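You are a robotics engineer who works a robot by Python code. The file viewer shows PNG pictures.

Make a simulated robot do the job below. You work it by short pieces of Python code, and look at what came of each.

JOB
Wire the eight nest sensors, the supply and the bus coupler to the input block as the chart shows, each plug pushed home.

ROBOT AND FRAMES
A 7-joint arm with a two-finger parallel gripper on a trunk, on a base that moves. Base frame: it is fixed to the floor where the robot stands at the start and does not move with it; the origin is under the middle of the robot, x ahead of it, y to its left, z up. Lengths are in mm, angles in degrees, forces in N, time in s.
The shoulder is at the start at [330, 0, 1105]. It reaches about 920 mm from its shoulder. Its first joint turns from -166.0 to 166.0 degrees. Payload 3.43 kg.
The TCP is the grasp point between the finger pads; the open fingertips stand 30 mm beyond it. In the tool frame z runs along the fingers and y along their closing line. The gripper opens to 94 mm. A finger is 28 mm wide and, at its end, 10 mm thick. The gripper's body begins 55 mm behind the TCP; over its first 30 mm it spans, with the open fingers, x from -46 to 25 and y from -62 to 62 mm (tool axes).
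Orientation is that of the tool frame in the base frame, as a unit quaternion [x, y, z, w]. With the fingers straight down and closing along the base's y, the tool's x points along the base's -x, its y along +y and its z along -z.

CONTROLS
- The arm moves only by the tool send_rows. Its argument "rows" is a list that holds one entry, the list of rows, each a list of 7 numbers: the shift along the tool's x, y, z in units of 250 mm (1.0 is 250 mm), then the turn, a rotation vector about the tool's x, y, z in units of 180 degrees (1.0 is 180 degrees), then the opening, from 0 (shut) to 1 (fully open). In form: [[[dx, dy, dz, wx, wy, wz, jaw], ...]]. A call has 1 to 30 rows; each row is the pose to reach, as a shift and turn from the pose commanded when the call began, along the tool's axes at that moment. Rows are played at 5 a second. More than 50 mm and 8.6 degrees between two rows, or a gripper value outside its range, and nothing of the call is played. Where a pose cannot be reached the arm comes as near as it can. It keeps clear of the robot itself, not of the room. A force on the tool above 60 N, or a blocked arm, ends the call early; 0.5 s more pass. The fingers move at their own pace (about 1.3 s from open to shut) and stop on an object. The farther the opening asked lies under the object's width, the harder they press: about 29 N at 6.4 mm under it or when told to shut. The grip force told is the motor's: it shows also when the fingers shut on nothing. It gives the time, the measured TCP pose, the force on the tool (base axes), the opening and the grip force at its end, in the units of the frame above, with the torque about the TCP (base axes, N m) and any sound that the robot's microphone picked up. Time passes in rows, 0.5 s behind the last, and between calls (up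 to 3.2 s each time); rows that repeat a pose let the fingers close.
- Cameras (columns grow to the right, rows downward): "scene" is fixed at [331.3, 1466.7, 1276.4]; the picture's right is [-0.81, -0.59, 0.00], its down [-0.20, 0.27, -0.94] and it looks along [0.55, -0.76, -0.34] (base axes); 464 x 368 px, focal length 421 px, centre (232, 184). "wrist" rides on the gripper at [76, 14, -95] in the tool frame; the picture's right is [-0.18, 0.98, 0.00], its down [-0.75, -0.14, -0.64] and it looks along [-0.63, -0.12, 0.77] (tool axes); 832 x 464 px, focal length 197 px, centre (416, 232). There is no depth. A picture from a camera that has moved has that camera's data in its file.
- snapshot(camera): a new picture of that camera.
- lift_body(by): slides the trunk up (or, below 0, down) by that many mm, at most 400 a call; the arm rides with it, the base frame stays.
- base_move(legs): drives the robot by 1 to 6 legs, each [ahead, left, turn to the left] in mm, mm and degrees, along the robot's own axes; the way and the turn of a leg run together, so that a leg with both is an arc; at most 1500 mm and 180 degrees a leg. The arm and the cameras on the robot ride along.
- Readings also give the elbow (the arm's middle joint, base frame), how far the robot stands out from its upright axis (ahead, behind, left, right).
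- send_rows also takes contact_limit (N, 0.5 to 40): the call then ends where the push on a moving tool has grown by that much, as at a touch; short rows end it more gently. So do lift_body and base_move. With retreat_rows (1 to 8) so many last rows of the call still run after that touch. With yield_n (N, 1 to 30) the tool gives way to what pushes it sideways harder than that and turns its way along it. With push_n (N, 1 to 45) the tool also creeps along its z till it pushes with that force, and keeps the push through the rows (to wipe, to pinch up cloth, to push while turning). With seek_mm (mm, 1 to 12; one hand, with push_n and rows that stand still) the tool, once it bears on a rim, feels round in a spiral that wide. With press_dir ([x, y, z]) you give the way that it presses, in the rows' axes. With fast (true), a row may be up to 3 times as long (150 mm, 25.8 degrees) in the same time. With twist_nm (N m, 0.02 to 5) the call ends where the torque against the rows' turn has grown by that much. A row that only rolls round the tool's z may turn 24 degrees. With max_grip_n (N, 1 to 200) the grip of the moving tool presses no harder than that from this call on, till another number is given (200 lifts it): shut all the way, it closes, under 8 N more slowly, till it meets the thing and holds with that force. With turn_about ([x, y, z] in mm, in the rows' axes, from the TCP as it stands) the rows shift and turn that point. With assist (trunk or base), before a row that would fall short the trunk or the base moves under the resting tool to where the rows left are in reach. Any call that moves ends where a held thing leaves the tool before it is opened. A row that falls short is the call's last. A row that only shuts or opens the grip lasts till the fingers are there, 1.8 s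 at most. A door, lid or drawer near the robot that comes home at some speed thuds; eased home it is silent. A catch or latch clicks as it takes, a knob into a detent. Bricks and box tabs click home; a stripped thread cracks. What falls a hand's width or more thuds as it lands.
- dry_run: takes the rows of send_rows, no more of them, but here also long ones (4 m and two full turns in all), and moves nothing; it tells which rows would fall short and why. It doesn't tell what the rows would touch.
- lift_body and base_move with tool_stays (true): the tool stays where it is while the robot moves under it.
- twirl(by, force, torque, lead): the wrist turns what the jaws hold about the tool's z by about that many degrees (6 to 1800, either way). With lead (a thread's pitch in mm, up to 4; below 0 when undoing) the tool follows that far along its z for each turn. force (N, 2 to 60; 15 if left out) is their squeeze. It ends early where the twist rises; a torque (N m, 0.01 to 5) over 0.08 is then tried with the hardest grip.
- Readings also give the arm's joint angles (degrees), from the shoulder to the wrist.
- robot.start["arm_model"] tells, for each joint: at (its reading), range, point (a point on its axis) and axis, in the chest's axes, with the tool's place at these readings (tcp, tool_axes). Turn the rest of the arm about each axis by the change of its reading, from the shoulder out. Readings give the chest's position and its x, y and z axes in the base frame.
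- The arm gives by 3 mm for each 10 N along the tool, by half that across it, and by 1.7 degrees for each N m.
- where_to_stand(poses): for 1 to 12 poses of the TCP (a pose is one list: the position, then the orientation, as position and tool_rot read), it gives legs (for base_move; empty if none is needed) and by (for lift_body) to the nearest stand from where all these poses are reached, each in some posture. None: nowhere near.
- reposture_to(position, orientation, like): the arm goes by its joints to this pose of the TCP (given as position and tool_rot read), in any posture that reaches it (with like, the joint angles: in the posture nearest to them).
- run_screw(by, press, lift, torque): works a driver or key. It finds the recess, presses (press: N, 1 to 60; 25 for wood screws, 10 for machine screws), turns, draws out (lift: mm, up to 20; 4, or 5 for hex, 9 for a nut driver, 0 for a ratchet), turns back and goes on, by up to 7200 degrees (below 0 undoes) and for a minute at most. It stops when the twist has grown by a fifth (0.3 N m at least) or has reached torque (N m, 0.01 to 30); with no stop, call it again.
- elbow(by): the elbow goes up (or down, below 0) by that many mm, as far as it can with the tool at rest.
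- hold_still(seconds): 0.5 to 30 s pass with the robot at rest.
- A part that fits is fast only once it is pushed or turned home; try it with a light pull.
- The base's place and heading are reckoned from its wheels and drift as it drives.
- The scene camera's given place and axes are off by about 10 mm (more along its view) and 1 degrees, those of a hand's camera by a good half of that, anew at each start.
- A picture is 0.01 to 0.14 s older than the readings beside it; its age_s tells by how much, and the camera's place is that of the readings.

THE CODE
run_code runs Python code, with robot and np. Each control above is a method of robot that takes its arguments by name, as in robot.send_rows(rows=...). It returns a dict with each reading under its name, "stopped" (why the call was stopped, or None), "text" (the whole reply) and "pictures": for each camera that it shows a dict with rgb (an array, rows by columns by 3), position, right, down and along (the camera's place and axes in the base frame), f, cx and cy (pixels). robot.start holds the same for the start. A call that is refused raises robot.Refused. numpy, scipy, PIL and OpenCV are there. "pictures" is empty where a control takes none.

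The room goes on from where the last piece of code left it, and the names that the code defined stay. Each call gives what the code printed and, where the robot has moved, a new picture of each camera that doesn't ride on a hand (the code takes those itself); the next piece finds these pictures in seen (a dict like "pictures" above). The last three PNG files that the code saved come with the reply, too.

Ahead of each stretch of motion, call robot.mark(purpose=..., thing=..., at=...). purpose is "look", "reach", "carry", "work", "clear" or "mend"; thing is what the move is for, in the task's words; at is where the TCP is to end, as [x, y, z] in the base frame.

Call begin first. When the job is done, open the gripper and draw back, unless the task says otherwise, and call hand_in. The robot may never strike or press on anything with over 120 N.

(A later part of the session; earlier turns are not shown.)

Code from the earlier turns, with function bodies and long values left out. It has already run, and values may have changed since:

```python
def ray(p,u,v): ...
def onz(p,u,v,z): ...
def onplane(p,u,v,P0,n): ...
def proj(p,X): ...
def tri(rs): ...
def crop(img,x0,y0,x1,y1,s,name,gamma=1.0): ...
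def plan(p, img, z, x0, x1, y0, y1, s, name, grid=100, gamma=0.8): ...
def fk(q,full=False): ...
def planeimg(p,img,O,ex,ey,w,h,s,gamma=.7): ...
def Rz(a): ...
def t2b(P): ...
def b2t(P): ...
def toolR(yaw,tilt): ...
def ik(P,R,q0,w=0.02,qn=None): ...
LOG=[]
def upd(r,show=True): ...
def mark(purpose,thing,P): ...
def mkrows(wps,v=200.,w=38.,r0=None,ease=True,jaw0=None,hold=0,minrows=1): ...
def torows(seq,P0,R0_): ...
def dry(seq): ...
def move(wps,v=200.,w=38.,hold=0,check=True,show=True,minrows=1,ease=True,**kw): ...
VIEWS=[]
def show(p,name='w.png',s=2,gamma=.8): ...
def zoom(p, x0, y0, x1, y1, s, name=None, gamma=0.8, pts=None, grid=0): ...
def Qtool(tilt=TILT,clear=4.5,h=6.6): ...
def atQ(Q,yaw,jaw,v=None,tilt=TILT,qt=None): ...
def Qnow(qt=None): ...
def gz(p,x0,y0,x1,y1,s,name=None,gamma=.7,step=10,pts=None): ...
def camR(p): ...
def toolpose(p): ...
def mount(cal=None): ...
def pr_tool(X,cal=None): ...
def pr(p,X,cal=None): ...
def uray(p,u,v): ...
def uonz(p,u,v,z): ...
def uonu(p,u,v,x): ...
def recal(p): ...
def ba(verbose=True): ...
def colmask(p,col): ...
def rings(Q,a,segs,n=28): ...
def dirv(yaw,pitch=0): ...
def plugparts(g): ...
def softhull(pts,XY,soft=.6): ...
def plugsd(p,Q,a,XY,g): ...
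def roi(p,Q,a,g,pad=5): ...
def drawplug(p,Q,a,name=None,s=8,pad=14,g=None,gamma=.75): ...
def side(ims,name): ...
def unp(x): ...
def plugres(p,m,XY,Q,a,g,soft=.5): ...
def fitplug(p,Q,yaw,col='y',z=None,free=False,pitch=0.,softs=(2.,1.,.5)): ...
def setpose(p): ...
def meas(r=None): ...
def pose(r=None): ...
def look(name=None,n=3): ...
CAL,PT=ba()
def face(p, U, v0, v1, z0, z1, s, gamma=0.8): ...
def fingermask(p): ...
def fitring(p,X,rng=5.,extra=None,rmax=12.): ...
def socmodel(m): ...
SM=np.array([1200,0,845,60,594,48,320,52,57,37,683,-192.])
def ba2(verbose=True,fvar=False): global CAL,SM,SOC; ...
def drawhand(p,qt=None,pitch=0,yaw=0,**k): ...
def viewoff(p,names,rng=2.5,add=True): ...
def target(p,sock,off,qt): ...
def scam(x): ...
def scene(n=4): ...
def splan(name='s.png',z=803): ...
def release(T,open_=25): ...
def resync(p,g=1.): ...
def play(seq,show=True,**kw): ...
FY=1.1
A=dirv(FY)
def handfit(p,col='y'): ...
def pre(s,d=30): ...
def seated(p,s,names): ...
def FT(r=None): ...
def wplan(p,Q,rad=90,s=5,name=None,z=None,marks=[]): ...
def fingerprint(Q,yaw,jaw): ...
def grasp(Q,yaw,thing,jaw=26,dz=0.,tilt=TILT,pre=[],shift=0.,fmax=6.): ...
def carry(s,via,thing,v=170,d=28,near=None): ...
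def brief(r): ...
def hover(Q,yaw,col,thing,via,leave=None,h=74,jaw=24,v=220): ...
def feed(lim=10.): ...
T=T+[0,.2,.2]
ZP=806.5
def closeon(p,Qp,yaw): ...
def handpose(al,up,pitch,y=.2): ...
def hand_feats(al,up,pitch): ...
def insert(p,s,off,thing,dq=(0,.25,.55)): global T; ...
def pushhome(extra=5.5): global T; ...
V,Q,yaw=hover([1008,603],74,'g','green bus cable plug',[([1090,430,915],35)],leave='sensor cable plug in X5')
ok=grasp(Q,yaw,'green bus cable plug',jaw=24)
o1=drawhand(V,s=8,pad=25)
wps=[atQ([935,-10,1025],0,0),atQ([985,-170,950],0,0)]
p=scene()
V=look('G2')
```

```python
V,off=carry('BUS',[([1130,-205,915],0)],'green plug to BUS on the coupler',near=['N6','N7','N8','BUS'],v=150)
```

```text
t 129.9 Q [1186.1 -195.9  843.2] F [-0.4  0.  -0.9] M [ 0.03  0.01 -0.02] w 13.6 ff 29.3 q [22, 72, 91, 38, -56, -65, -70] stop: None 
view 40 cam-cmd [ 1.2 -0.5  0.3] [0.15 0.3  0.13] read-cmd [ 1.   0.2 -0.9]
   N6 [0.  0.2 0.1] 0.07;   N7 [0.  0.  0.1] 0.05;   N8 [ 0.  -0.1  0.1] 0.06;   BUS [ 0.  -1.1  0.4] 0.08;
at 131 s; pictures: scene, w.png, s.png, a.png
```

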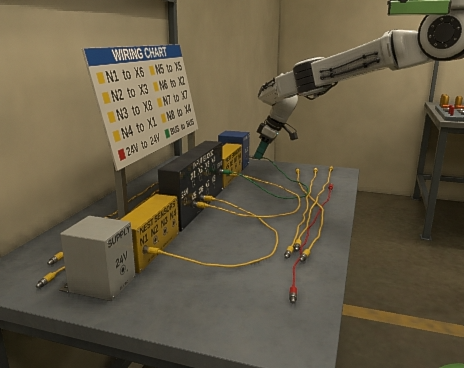

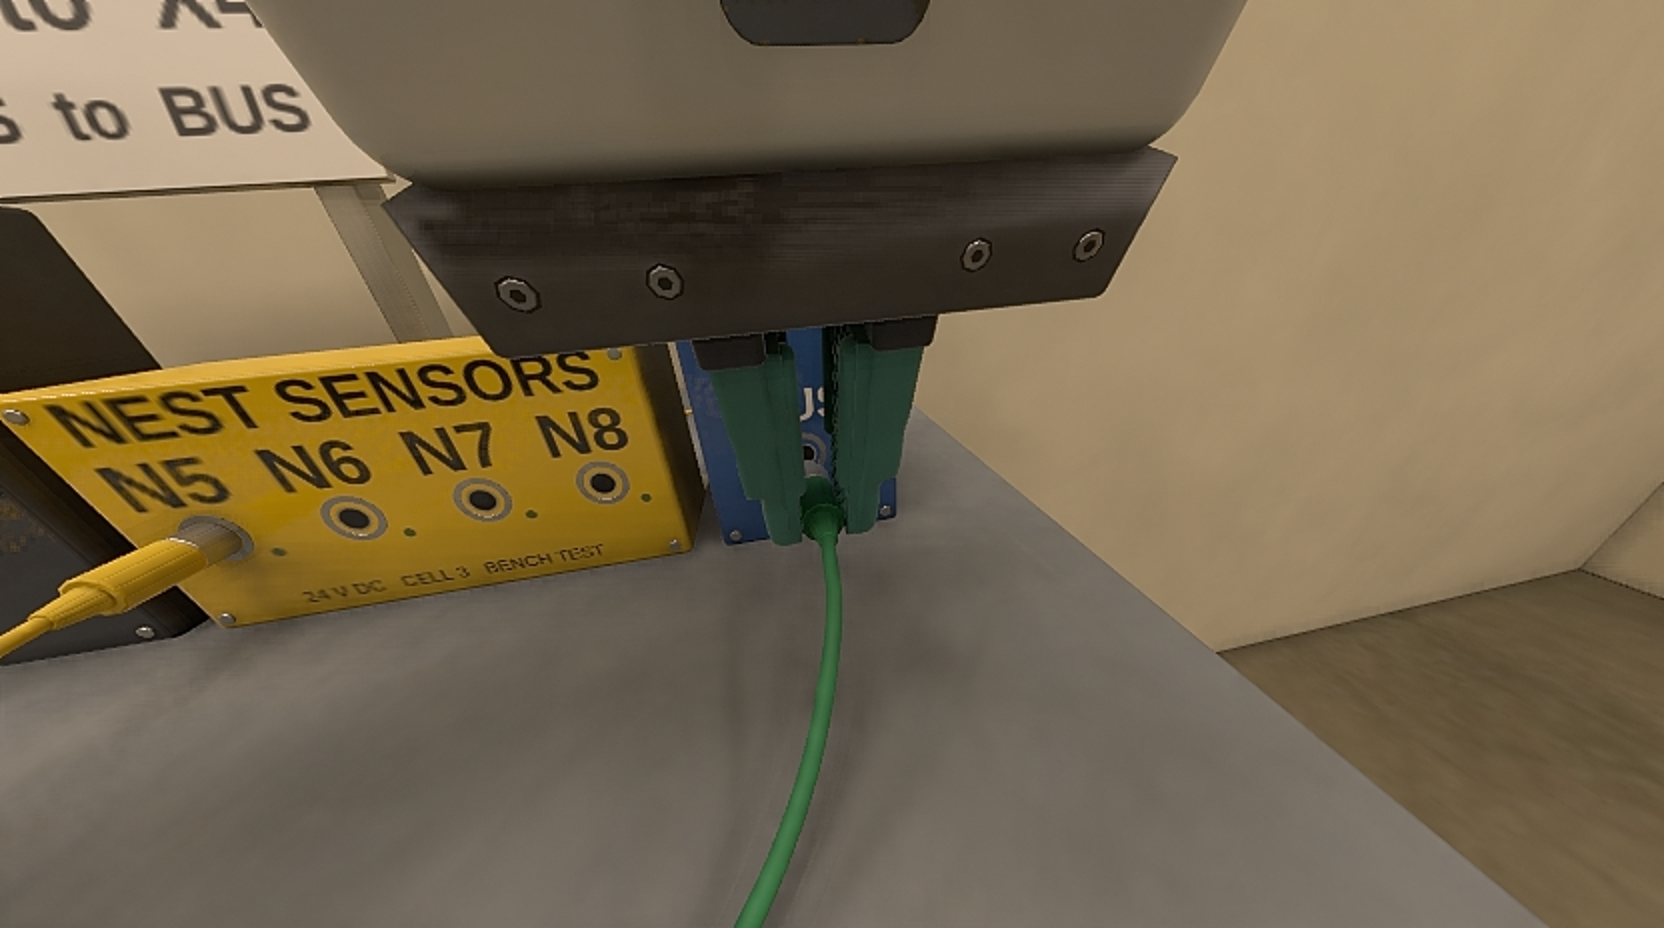

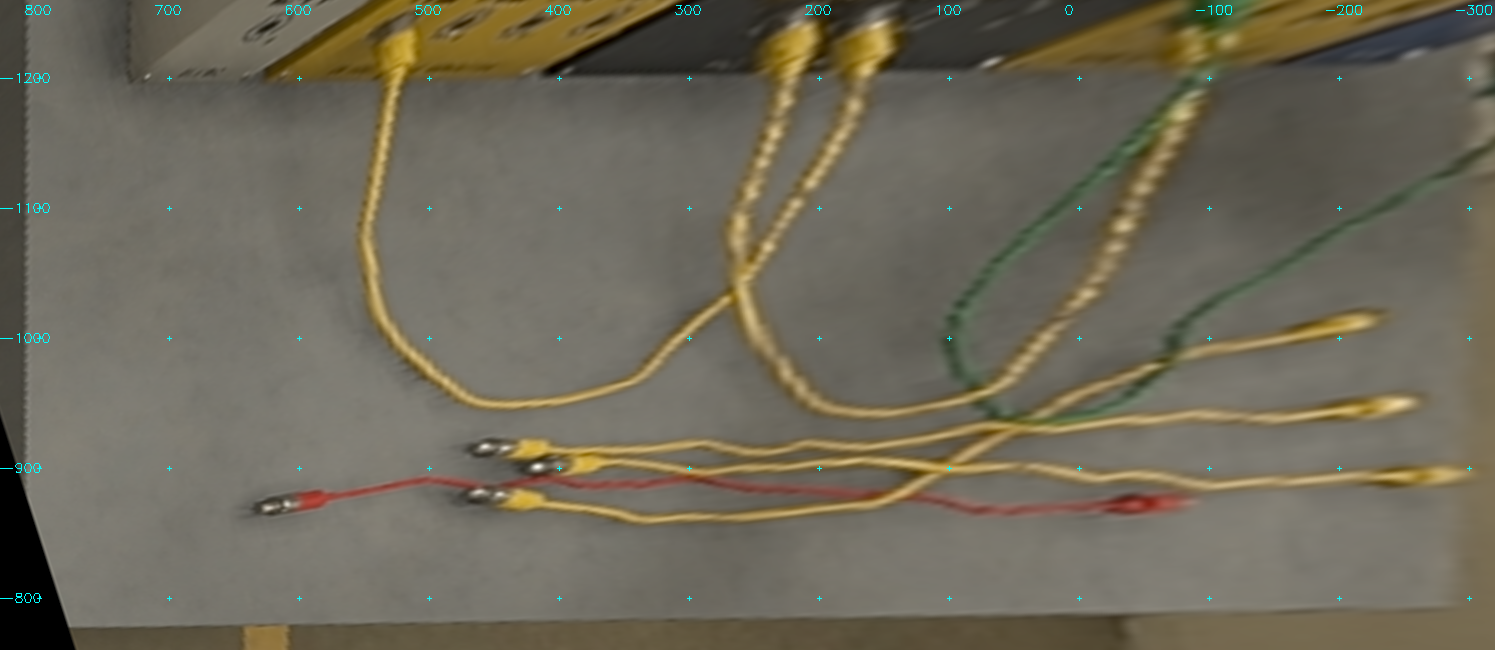

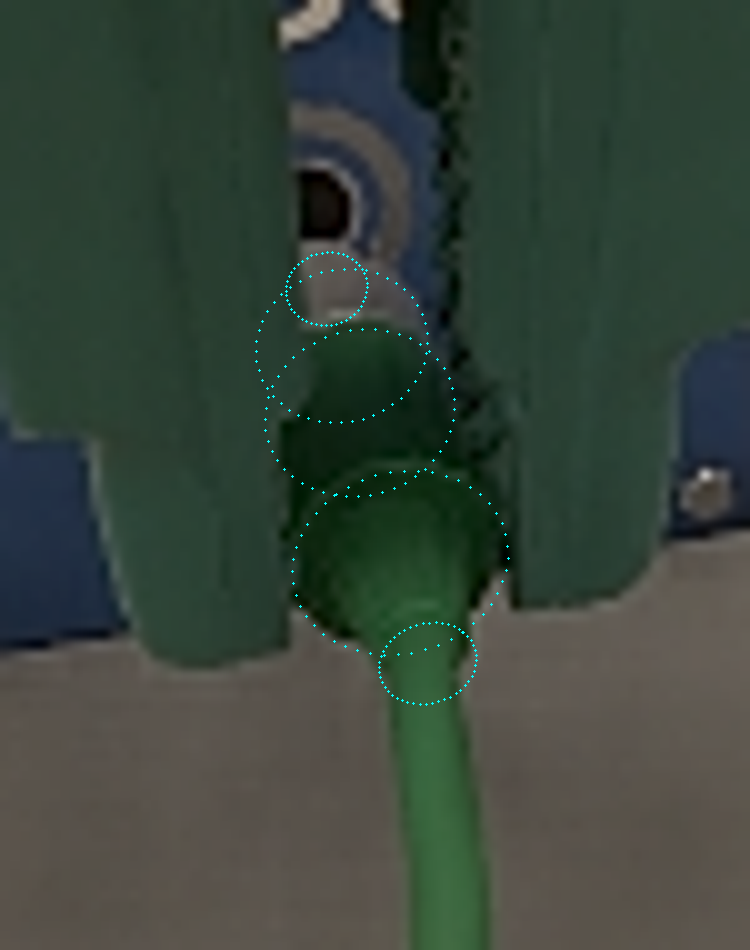

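```python
ba2(False);print(SM.round(1),CAL.round(2))
off=viewoff(V,['N7','N8','BUS'])
ok=insert(V,'BUS',off,'green plug into BUS on the coupler',dq=(.5,.25,.6))
V=look('homeBUS');seated(V,'BUS',['N6','N7','N8']);splan();
```

```text
[1204.1   18.6  844.2   60.1  596.6   48.   322.6   52.    57.1   36.4  684.3 -196.7] [ 2.35 -4.12  5.81 -0.13  0.41  0.11]
   N7 [0.  0.2 0.2] 0.05;   N8 [0.  0.2 0.1] 0.06;   BUS [ 0.  -0.2  0.4] 0.08;
T [1212.3 -196.4  843.4]
t 132.5 Q [1205.3 -196.5  844.1] F [-0.7  1.3  1. ] M [ 0.02 -0.03  0.01] w 13.6 ff 29.0 q [25, 72, 88, 30, -56, -63, -65] stop: stopped in row 7: the force on the tool chang 
depth -7.1
t 134.1 Q [1210.8 -196.3  845.8] F [-20.9   7.4   7.4] M [0.19 0.33 0.22] w 13.6 ff 28.8 q [26, 72, 86, 25, -57, -62, -61] stop: None {'heard': 'snap'}
t 134.7 Q [1209.  -195.7  844.2] F [1.5 0.9 0.9] M [ 0.01 -0.    0.04] w 13.6 ff 29.6 q [25, 72, 87, 29, -56, -62, -64] stop: None {'mean force': [0.08, 0.9, 1.44]}
view 41 cam-cmd [1.5 0.2 0.5] [ 0.05 -0.16 -0.09] read-cmd [0.1 0.6 0.6]
   N6 [0.  0.3 0.2] 0.07;   N7 [0.  0.3 0.1] 0.08;   N8 [0.  0.3 0.1] 0.06;
seat offset along,left,up [ 2.9 -0.3  0.2]
at 135 s; pictures: scene, s.png
```

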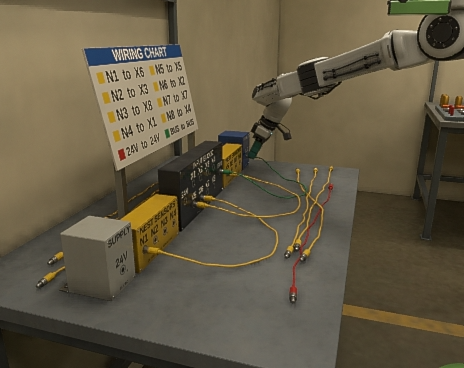

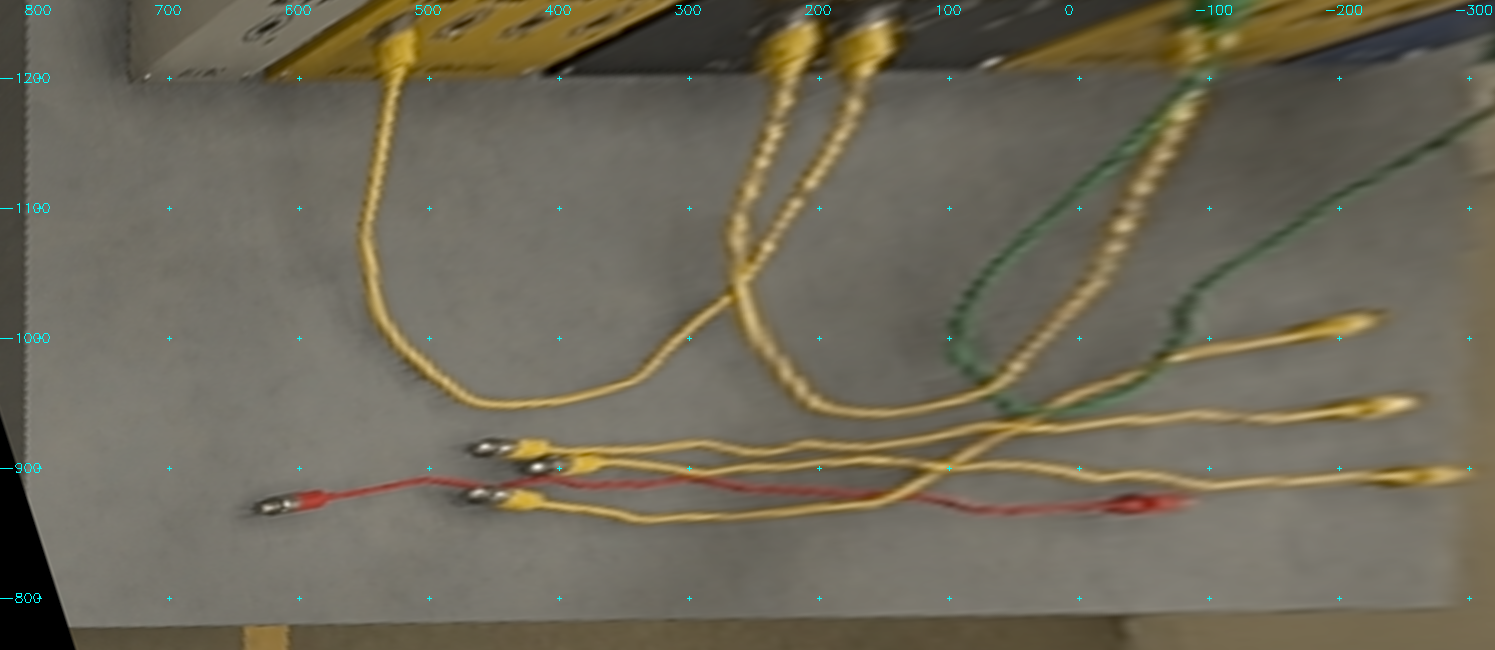

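```python
side([gz(VIEWS[i],392,212,432,286,11,gamma=.5,step=5) for i in(9,18,40,41)],'a.png')
p=scene(10);crop(p['img'],235,135,285,180,20,'b.png',.6)
```

```text
at 135 s; pictures: a.png, b.png
```

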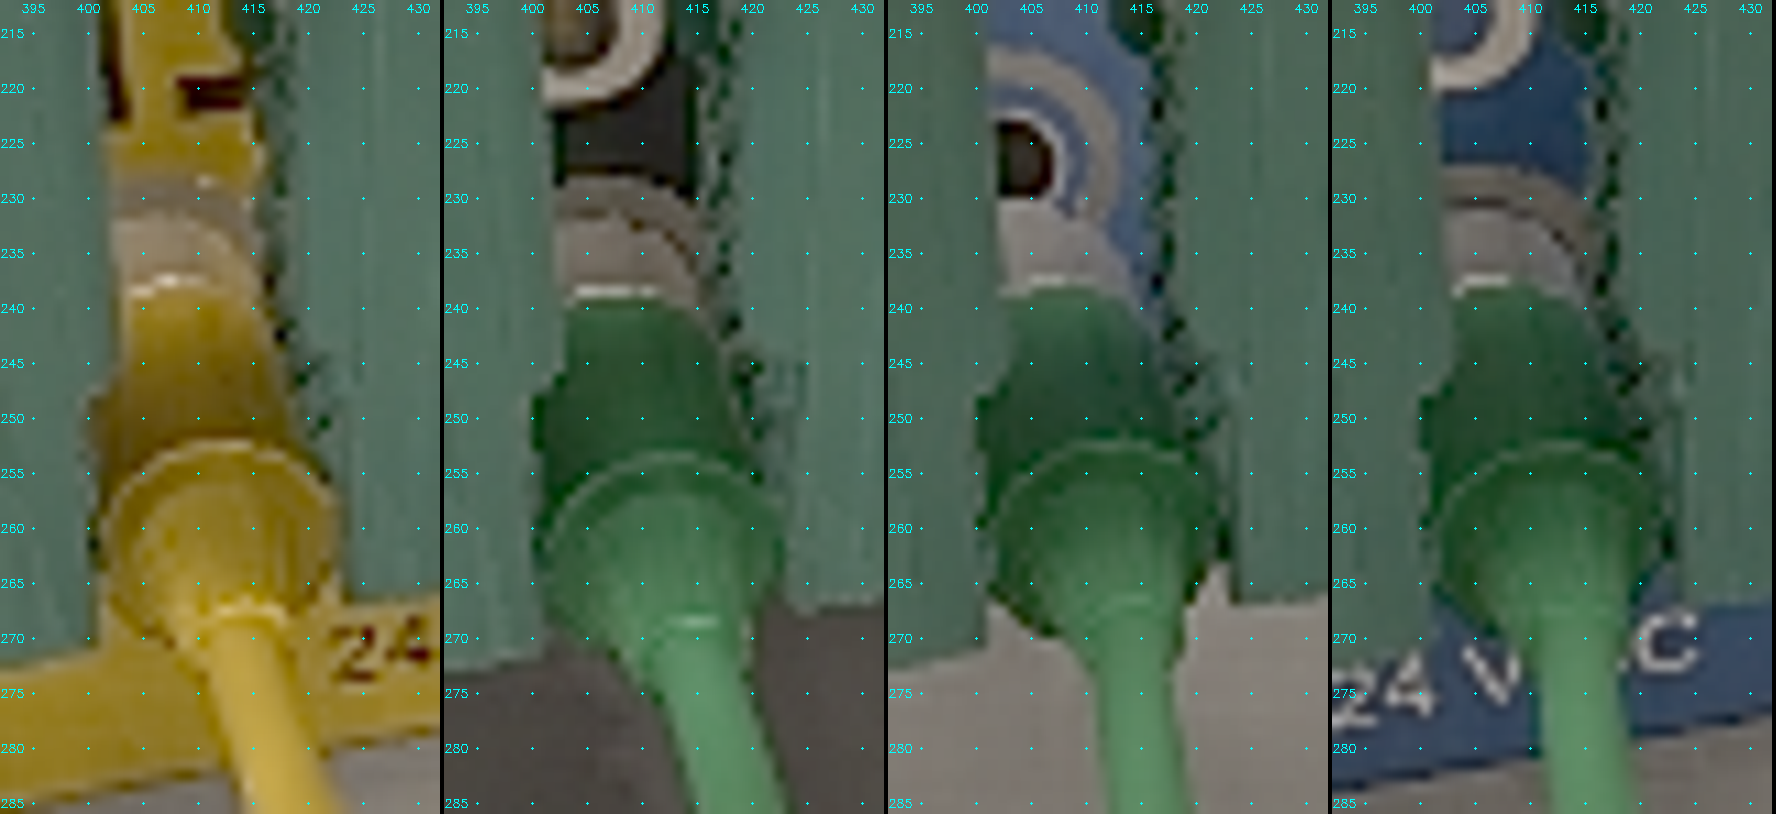

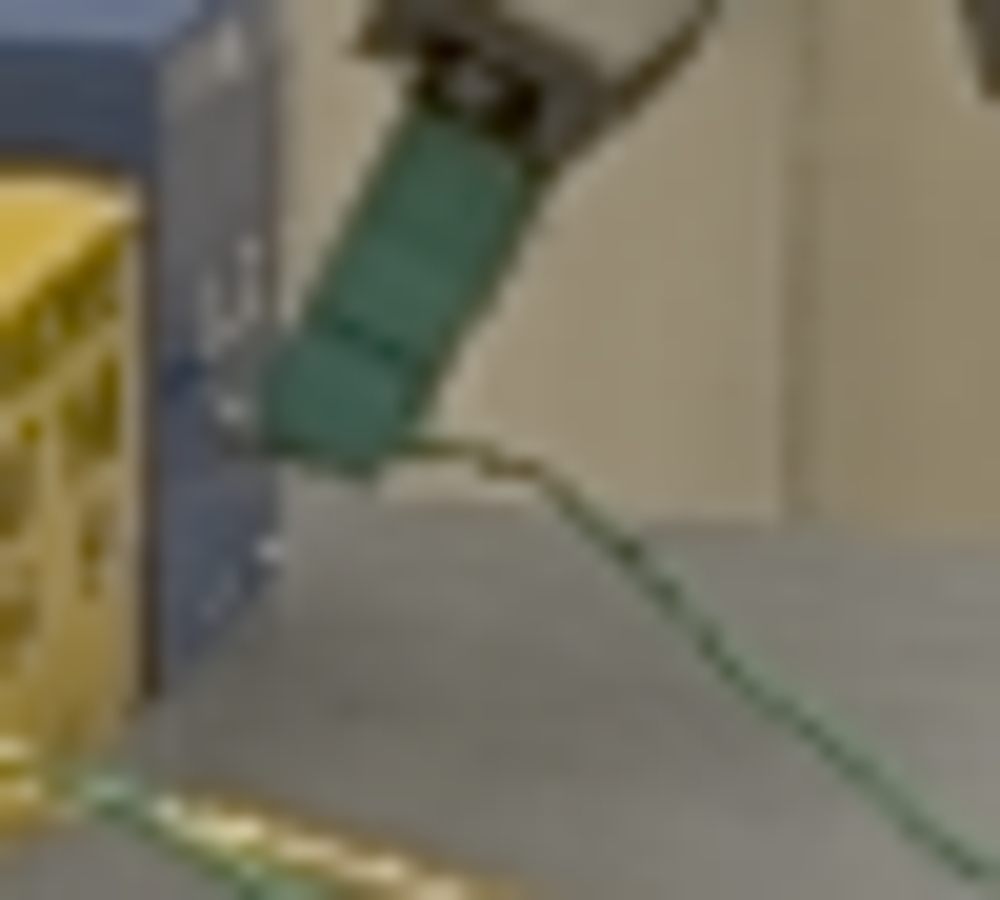

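```python
P,R=pose();P=P-A*1.1
r=play([(P,R,0)]*3)
V=look('pullBUS');seated(V,'BUS',['N6','N7','N8']);side([gz(VIEWS[i],392,212,432,286,9,gamma=.5,step=5) for i in(41,42)],'a.png')
```

```text
t 135.4 Q [1209.  -195.7  844.3] F [4.7 0.6 0.9] M [-0.02 -0.11  0.02] w 13.6 ff 28.6 q [25, 72, 88, 29, -55, -62, -64] stop: None {'mean force': [3.83, 2.3, 1.0]}
view 42 cam-cmd [ 2.   0.6 -0.1] [ 0.01 -0.31 -0.1 ] read-cmd [1.  0.7 0.5]
   N6 [ 0.   1.4 -1. ] 0.09;   N7 [ 0.   1.2 -0.8] 0.05;   N8 [ 0.   1.  -0.8] 0.06;
seat offset along,left,up [ 3.5  0.2 -0.2]
at 135 s; pictures: scene, a.png
```

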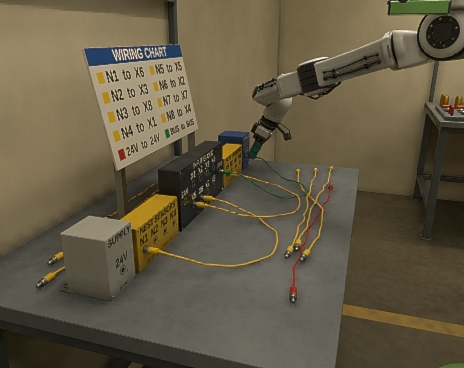

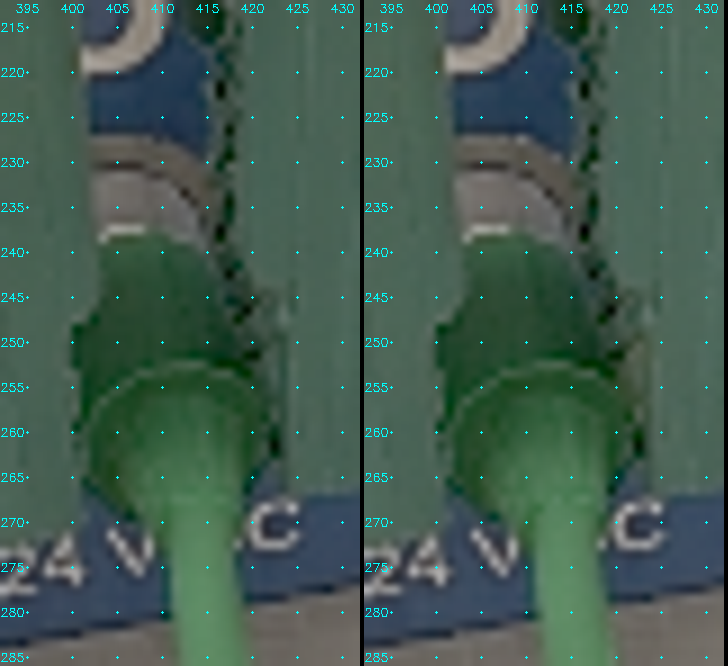

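```python
V,Q,yaw=hover([915,453],90,'y','sensor cable plug for X2',[([1090,-100,945],10),([980,250,930],60)],leave='green plug in the coupler',jaw=20)
wplan(V,Q-dirv(yaw)*20,60,8,'b.png',marks=fingerprint(Q,yaw,19));
```

```text
t 136.4 Q [1210.9 -196.5  843.6] F [-0.4  0.5 -0.1] M [0.   0.01 0.01] w 25.5 ff 0.1 q [26, 72, 87, 27, -56, -62, -63] stop: None 
t 140.9 Q [913.9 443.8 880.9] F [-0.4 -0.5 -0.2] M [-0.04 -0.02  0.01] w 26.4 ff 0.0 q [-74, 81, 116, 123, -53, -94, -145] stop: None 
view 43 cam-cmd [-0.2 -1.8 -0.3] [-0.2  -0.04  0.04] read-cmd [-1.2  0.9  0.5]
plug [915.7 451.  806.5] yaw 88.2 pitch 0.0 rms 0.205
at 141 s; pictures: scene, s.png, a.png, b.png
```

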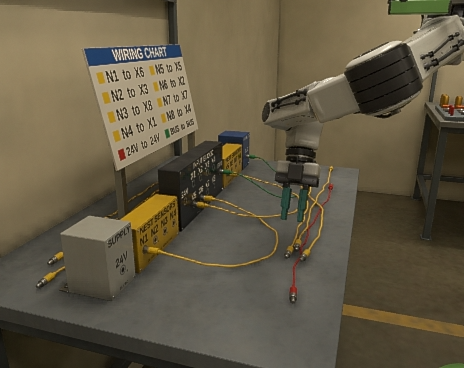

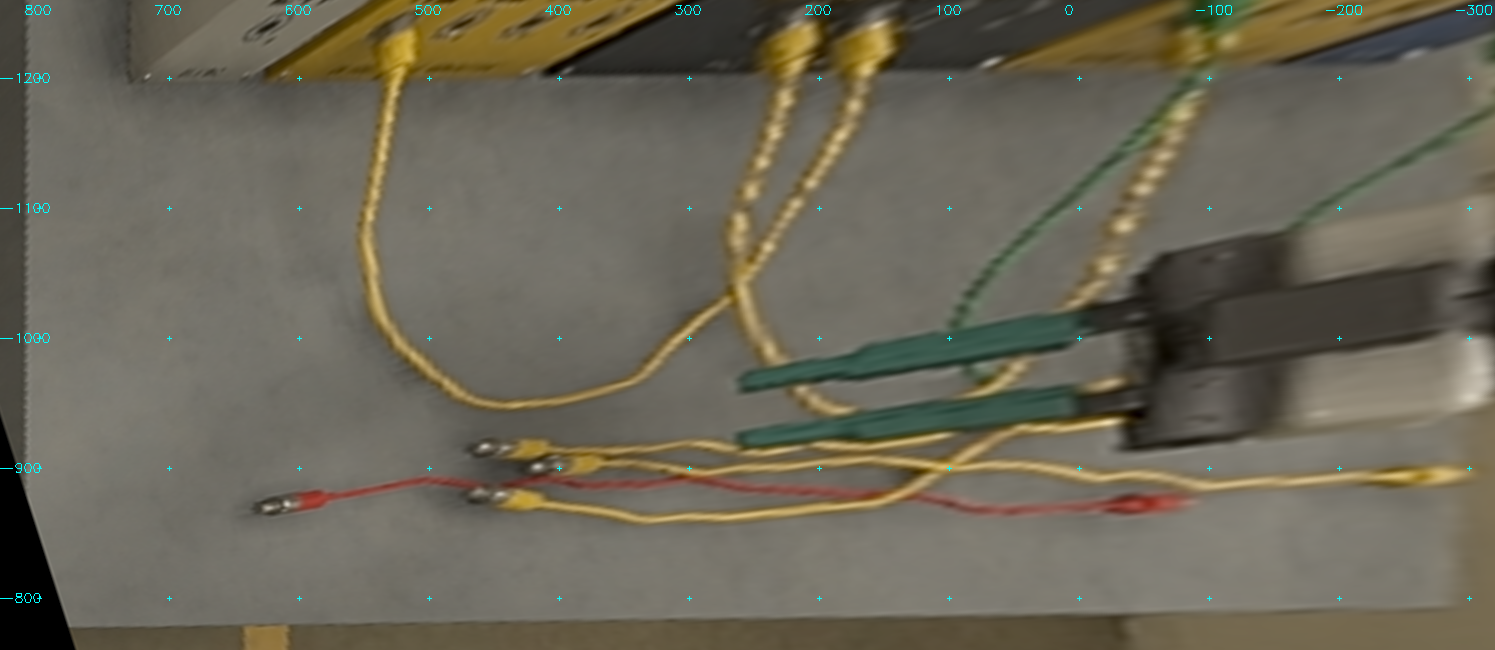

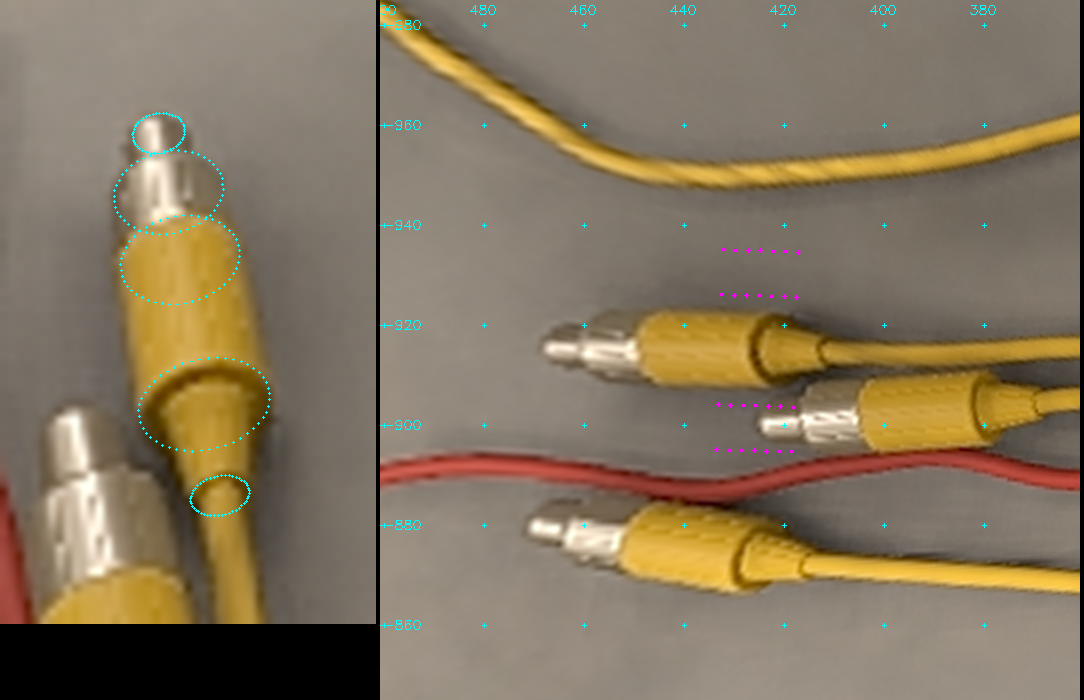

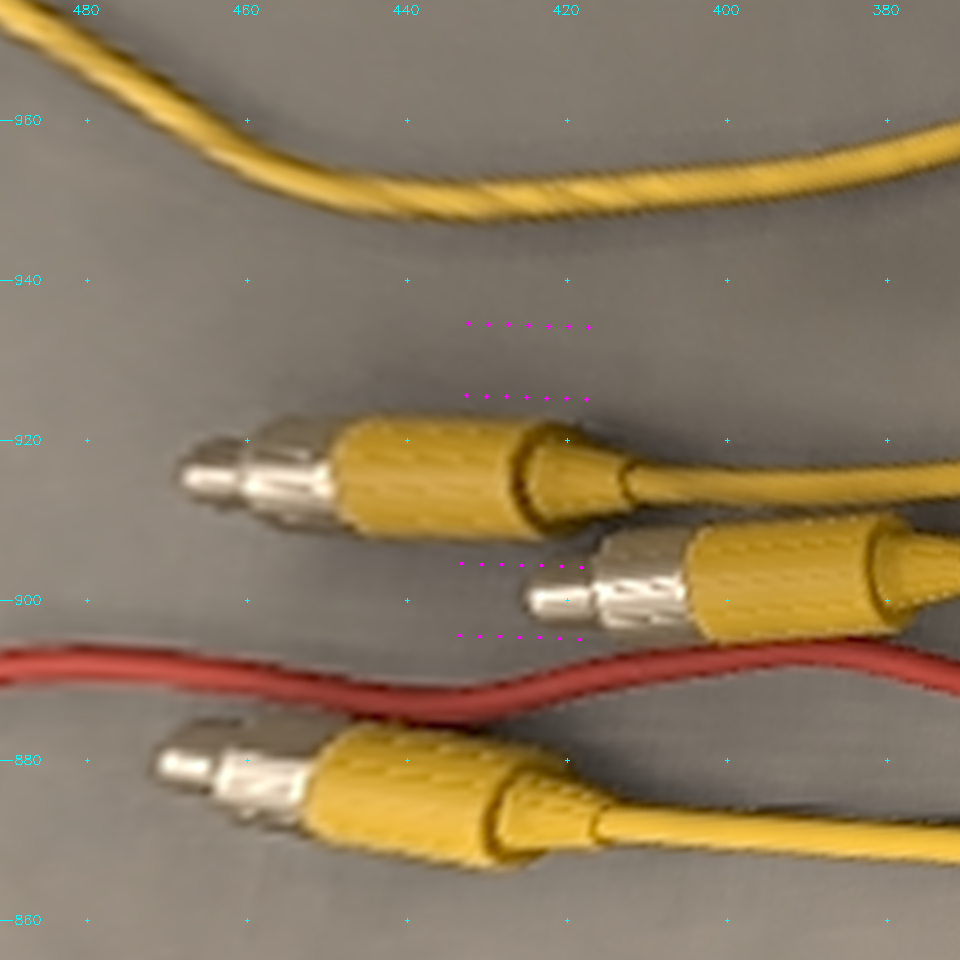

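```python
Q=np.array([915.6,451.,ZP]);yaw=89.;a=dirv(yaw)
mark('reach','sensor cable plug for X2',atQ(Q,yaw,19)[0])
r=move([atQ(Q+a*7+[0,0,20],yaw,19.5,110)])
r=move([atQ(Q+a*7.5+[0,0,8],yaw,19.5,24),atQ(Q+a*7+[0,0,.3],yaw,19.5,22),atQ(Q+a*.5+[0,0,.2],yaw,19.5,18)],contact_limit=7.,ease=False)
V=look('Y3Lb');Q2,yaw2,_=fitplug(V,Q,yaw);print(Qnow().round(1));side([drawplug(V,Q2,dirv(yaw2),pad=50,s=6),drawhand(V,s=6,pad=25)],'a.png')
```

```text
t 142.6 Q [916.4 458.  825.9] F [ 0.5 -0.3 -0.4] M [ 0.02 -0.01  0.  ] w 19.1 ff 0.0 q [-75, 78, 122, 117, -47, -88, -143] stop: None 
t 144.5 Q [916.7 451.4 805.6] F [-0.8  0.7  0.7] M [ 0.01  0.02 -0.02] w 19.1 ff 0.1 q [-74, 75, 123, 115, -45, -88, -143] stop: None 
view 44 cam-cmd [ 0.9  0.  -0.3] [0.41 0.03 0.17] read-cmd [ 1.1 -0.2 -1.3]
plug [916.1 452.5 806.5] yaw 88.0 pitch 0.0 rms 0.211
[915.6 451.5 806.7]
at 145 s; pictures: scene, a.png
```

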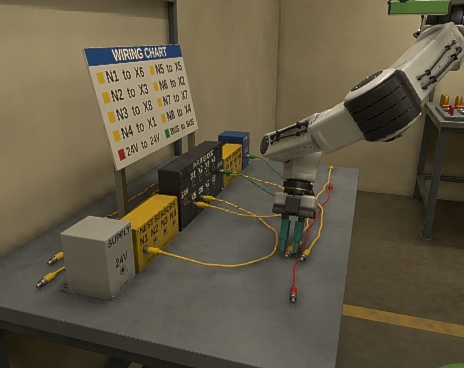

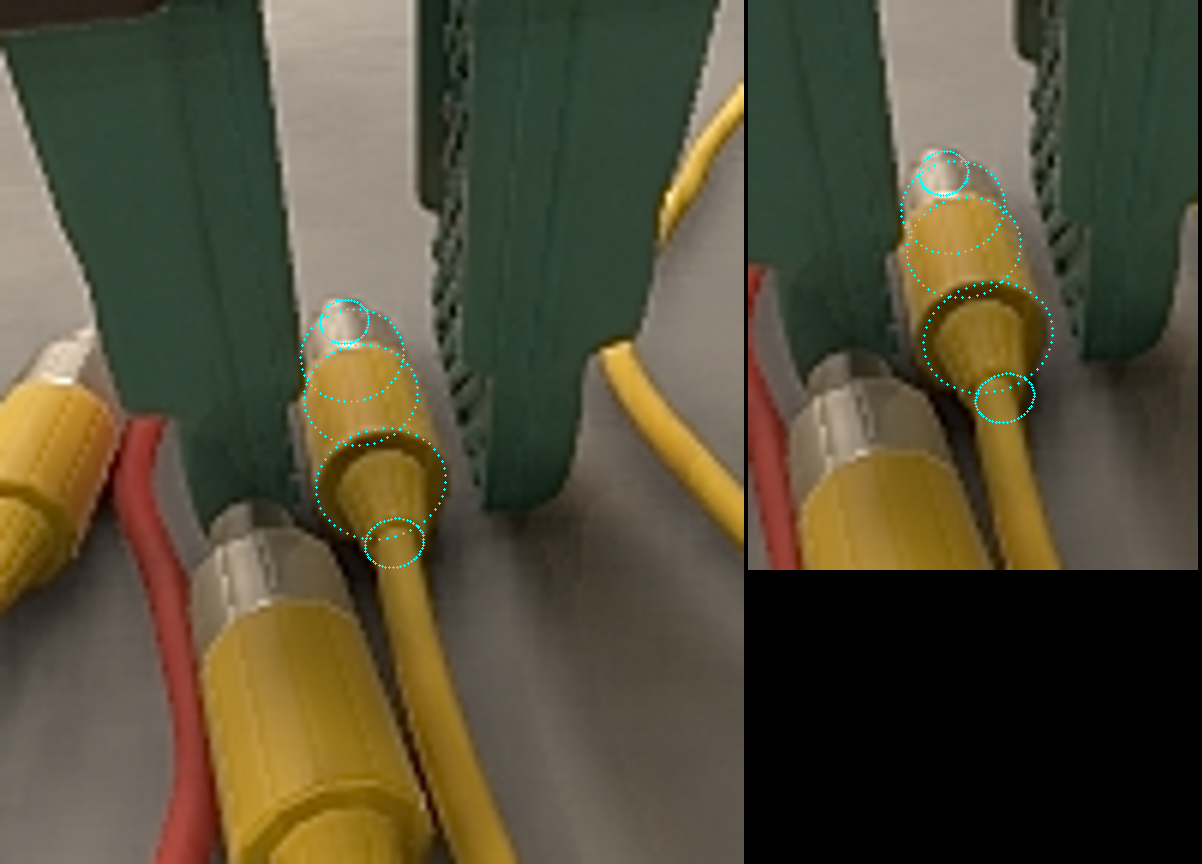

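```python
P,R=pose();P=P+[0,0,.3]
r=play([(P,R,0),(P,R,0)])
V=look('gripY3L');o1=drawhand(V,s=10,pad=25)
if 12.3<r['width']<14.6:
    V,off=carry('X7',[([921,452,845],87),([1020,345,925],48),([1120,235,885],8)],'sensor cable plug to X7',near=['I24','X7','X8','N6','N4'])
    side([o1,drawhand(V,s=10,pad=25)],'a.png')
```

```text
t 146.1 Q [916.7 451.4 805.5] F [-0.1 -0.8  1.1] M [0.03 0.   0.  ] w 13.5 ff 29.3 q [-74, 75, 123, 115, -45, -88, -143] stop: None 
view 45 cam-cmd [ 1.   0.1 -0.7] [0.34 0.13 0.19] read-cmd [ 1.1 -0.2 -1.6]
t 149.9 Q [1178.6  218.5  844.7] F [-0.5 -0.2 -0.3] M [-0.02  0.02 -0.03] w 13.4 ff 28.8 q [-43, 80, 112, 95, -52, -58, -68] stop: None 
view 46 cam-cmd [ 0.1 -0.8 -1.5] [ 0.44 -0.12  0.11] read-cmd [1.  0.3 0.5]
   I24 [ 0.  -0.1  0.1] 0.11;   X7 [ 0.  -0.1 -0.2] 0.16;   X8 [ 0.  -0.1 -0.2] 0.1;   N6 [ 0.  -0.6 -0.5] 0.15;   N4 [0.  0.2 0.1] 0.05;
at 151 s; pictures: scene, w.png, s.png, a.png
```

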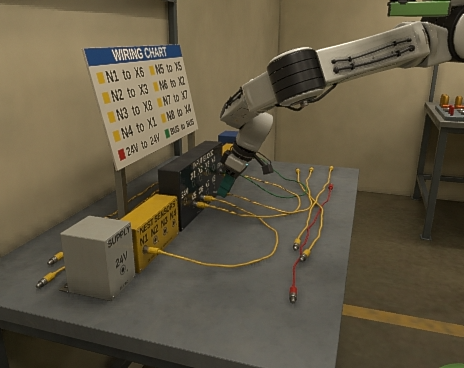

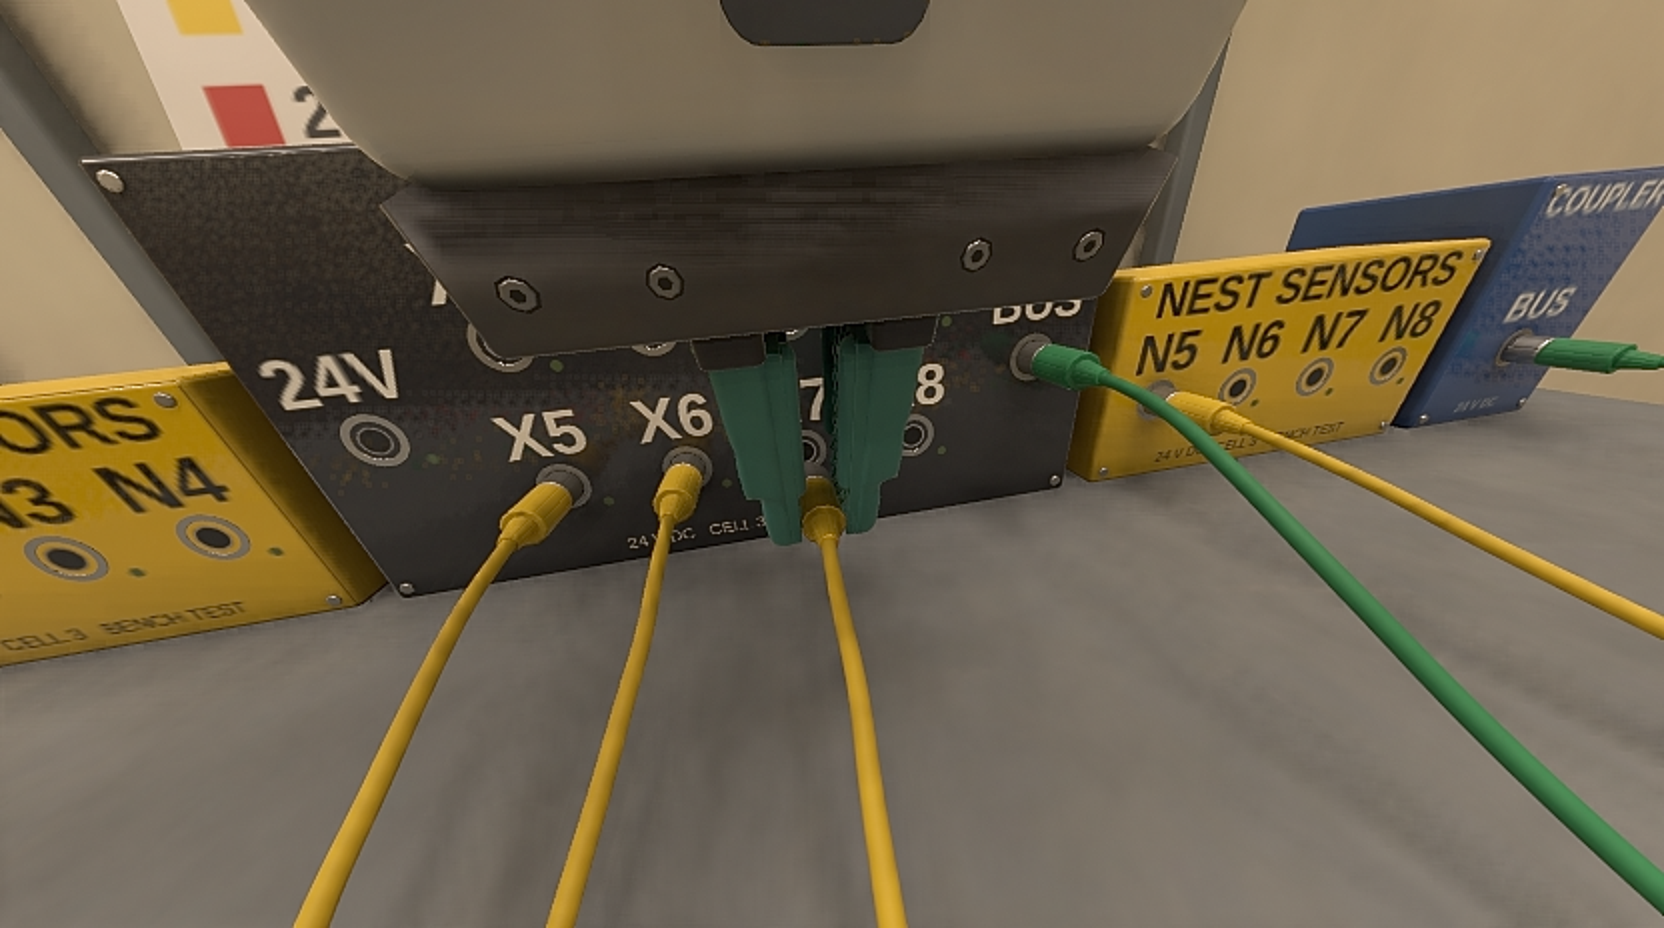

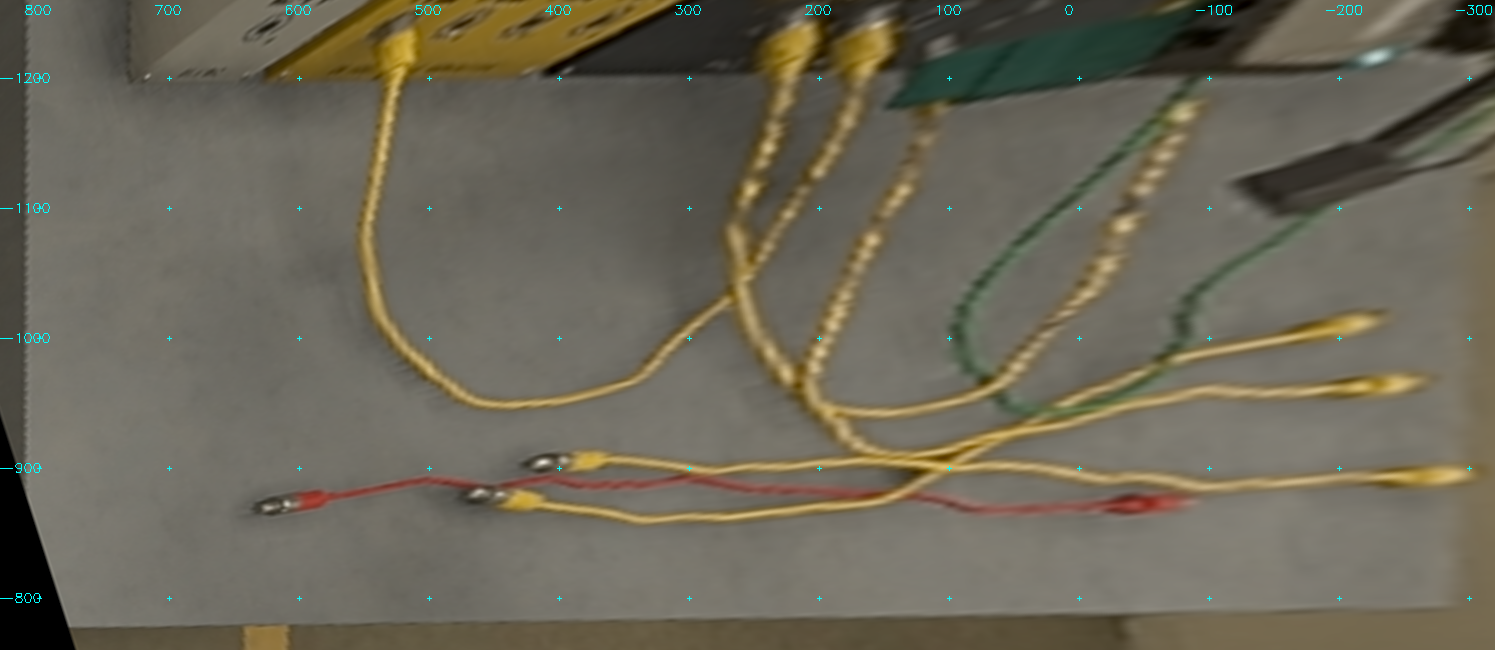

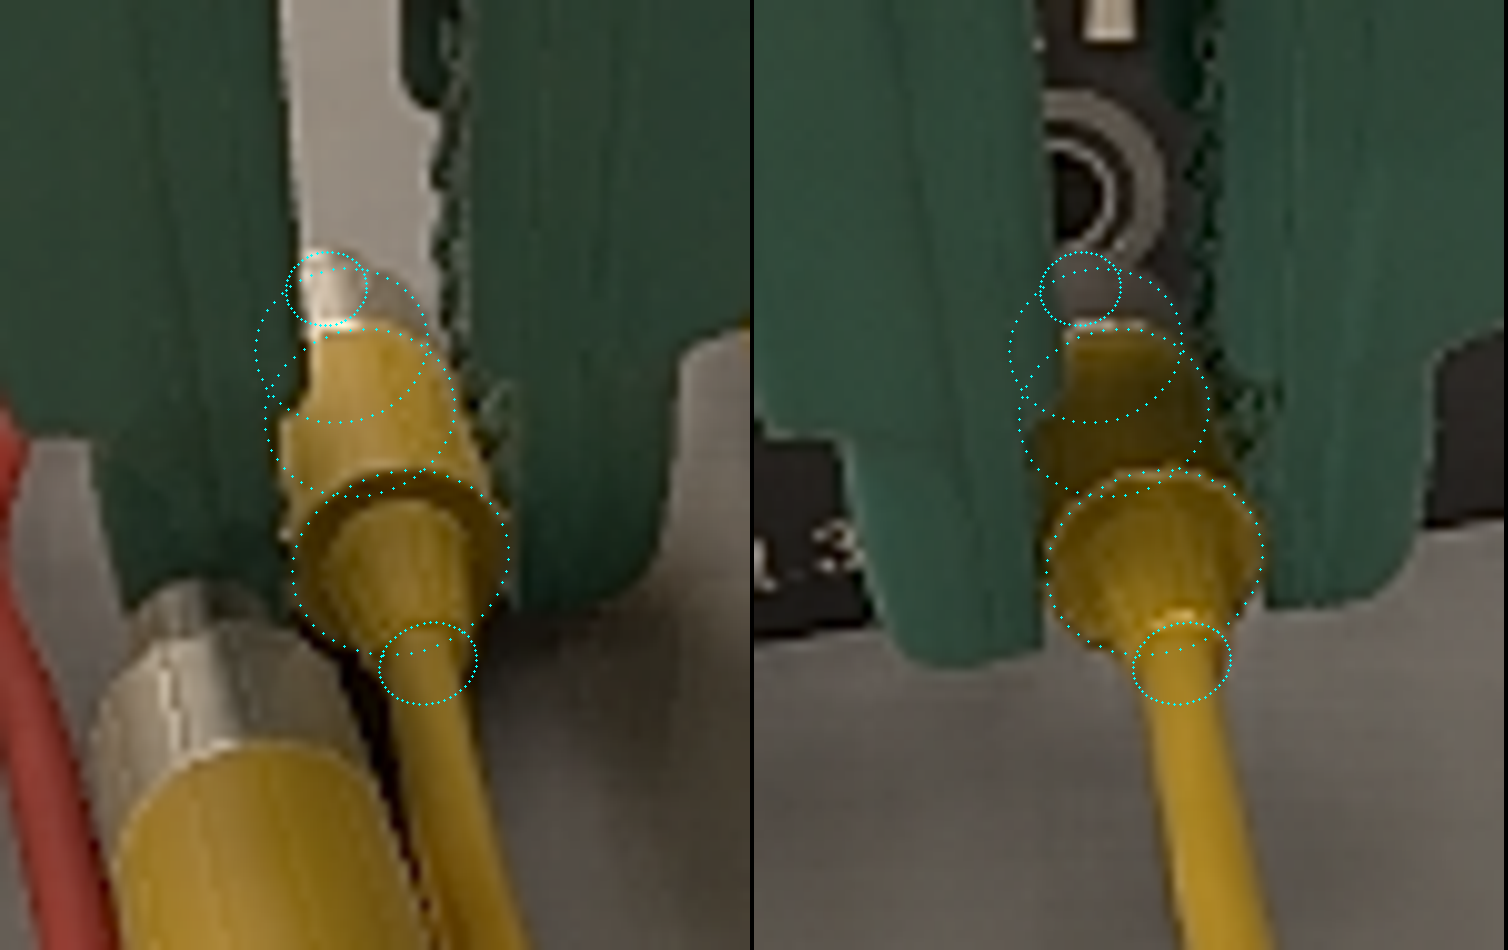

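```python
def pushhome(extra=5.5):
    global T
    F=FT();T=T+np.array([0,np.clip(F[1]/6,-.4,.4),np.clip(F[2]/6,-.4,.4)])
    r=move([atQ(T+A*extra,FY,0,12)],contact_limit=24.,ease=False)
    ok='heard' in r or any('heard' in l for l in LOG[-2:])
    if not ok: print('NO SNAP');return False
    F=FT();Qc=Qnow();T=Qc+A*(F@A)/3.1
    P,R,_=atQ(T-A*2.5,FY,0)
    r=play([(P,R,0)]*3)
    return True
ok=insert(V,'X7',off,'sensor cable plug into X7',dq=(0,.25,.45))
V=look('homeX7');seated(V,'X7',['I24','X8','N4']);splan();drawhand(V,name='a.png',s=6,pad=25);
```

```text
T [1205.8  218.7  844.7]
t 153.0 Q [1201.1  218.4  844.1] F [-1.2 -0.5  0.1] M [0.04 0.01 0.  ] w 13.5 ff 28.6 q [-41, 80, 111, 90, -55, -56, -64] stop: stopped in row 8: the force on the tool chang 
depth -4.7
t 154.3 Q [1205.6  218.6  845. ] F [-13.8   0.8   3. ] M [0.03 0.18 0.02] w 13.4 ff 29.3 q [-41, 80, 111, 88, -57, -55, -62] stop: None {'heard': 'snap'}
t 155.0 Q [1205.6  218.6  844.8] F [ 2.5 -1.5 -0.5] M [-0.03 -0.05 -0.03] w 13.5 ff 29.1 q [-41, 80, 111, 89, -56, -55, -63] stop: None {'mean force': [2.2, -0.58, -0.29]}
view 47 cam-cmd [ 1.4 -0.7 -0.2] [-0.26 -0.1  -0.39] read-cmd [1.2 0.3 0. ]
   I24 [ 0.  -1.2  0.4] 0.1;   X8 [ 0.  -0.6  0.6] 0.07;   N4 [ 0.  -1.4  0.4] 0.08;
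seat offset along,left,up [-0.2 -0.3  0. ]
at 155 s; pictures: scene, s.png, a.png
```

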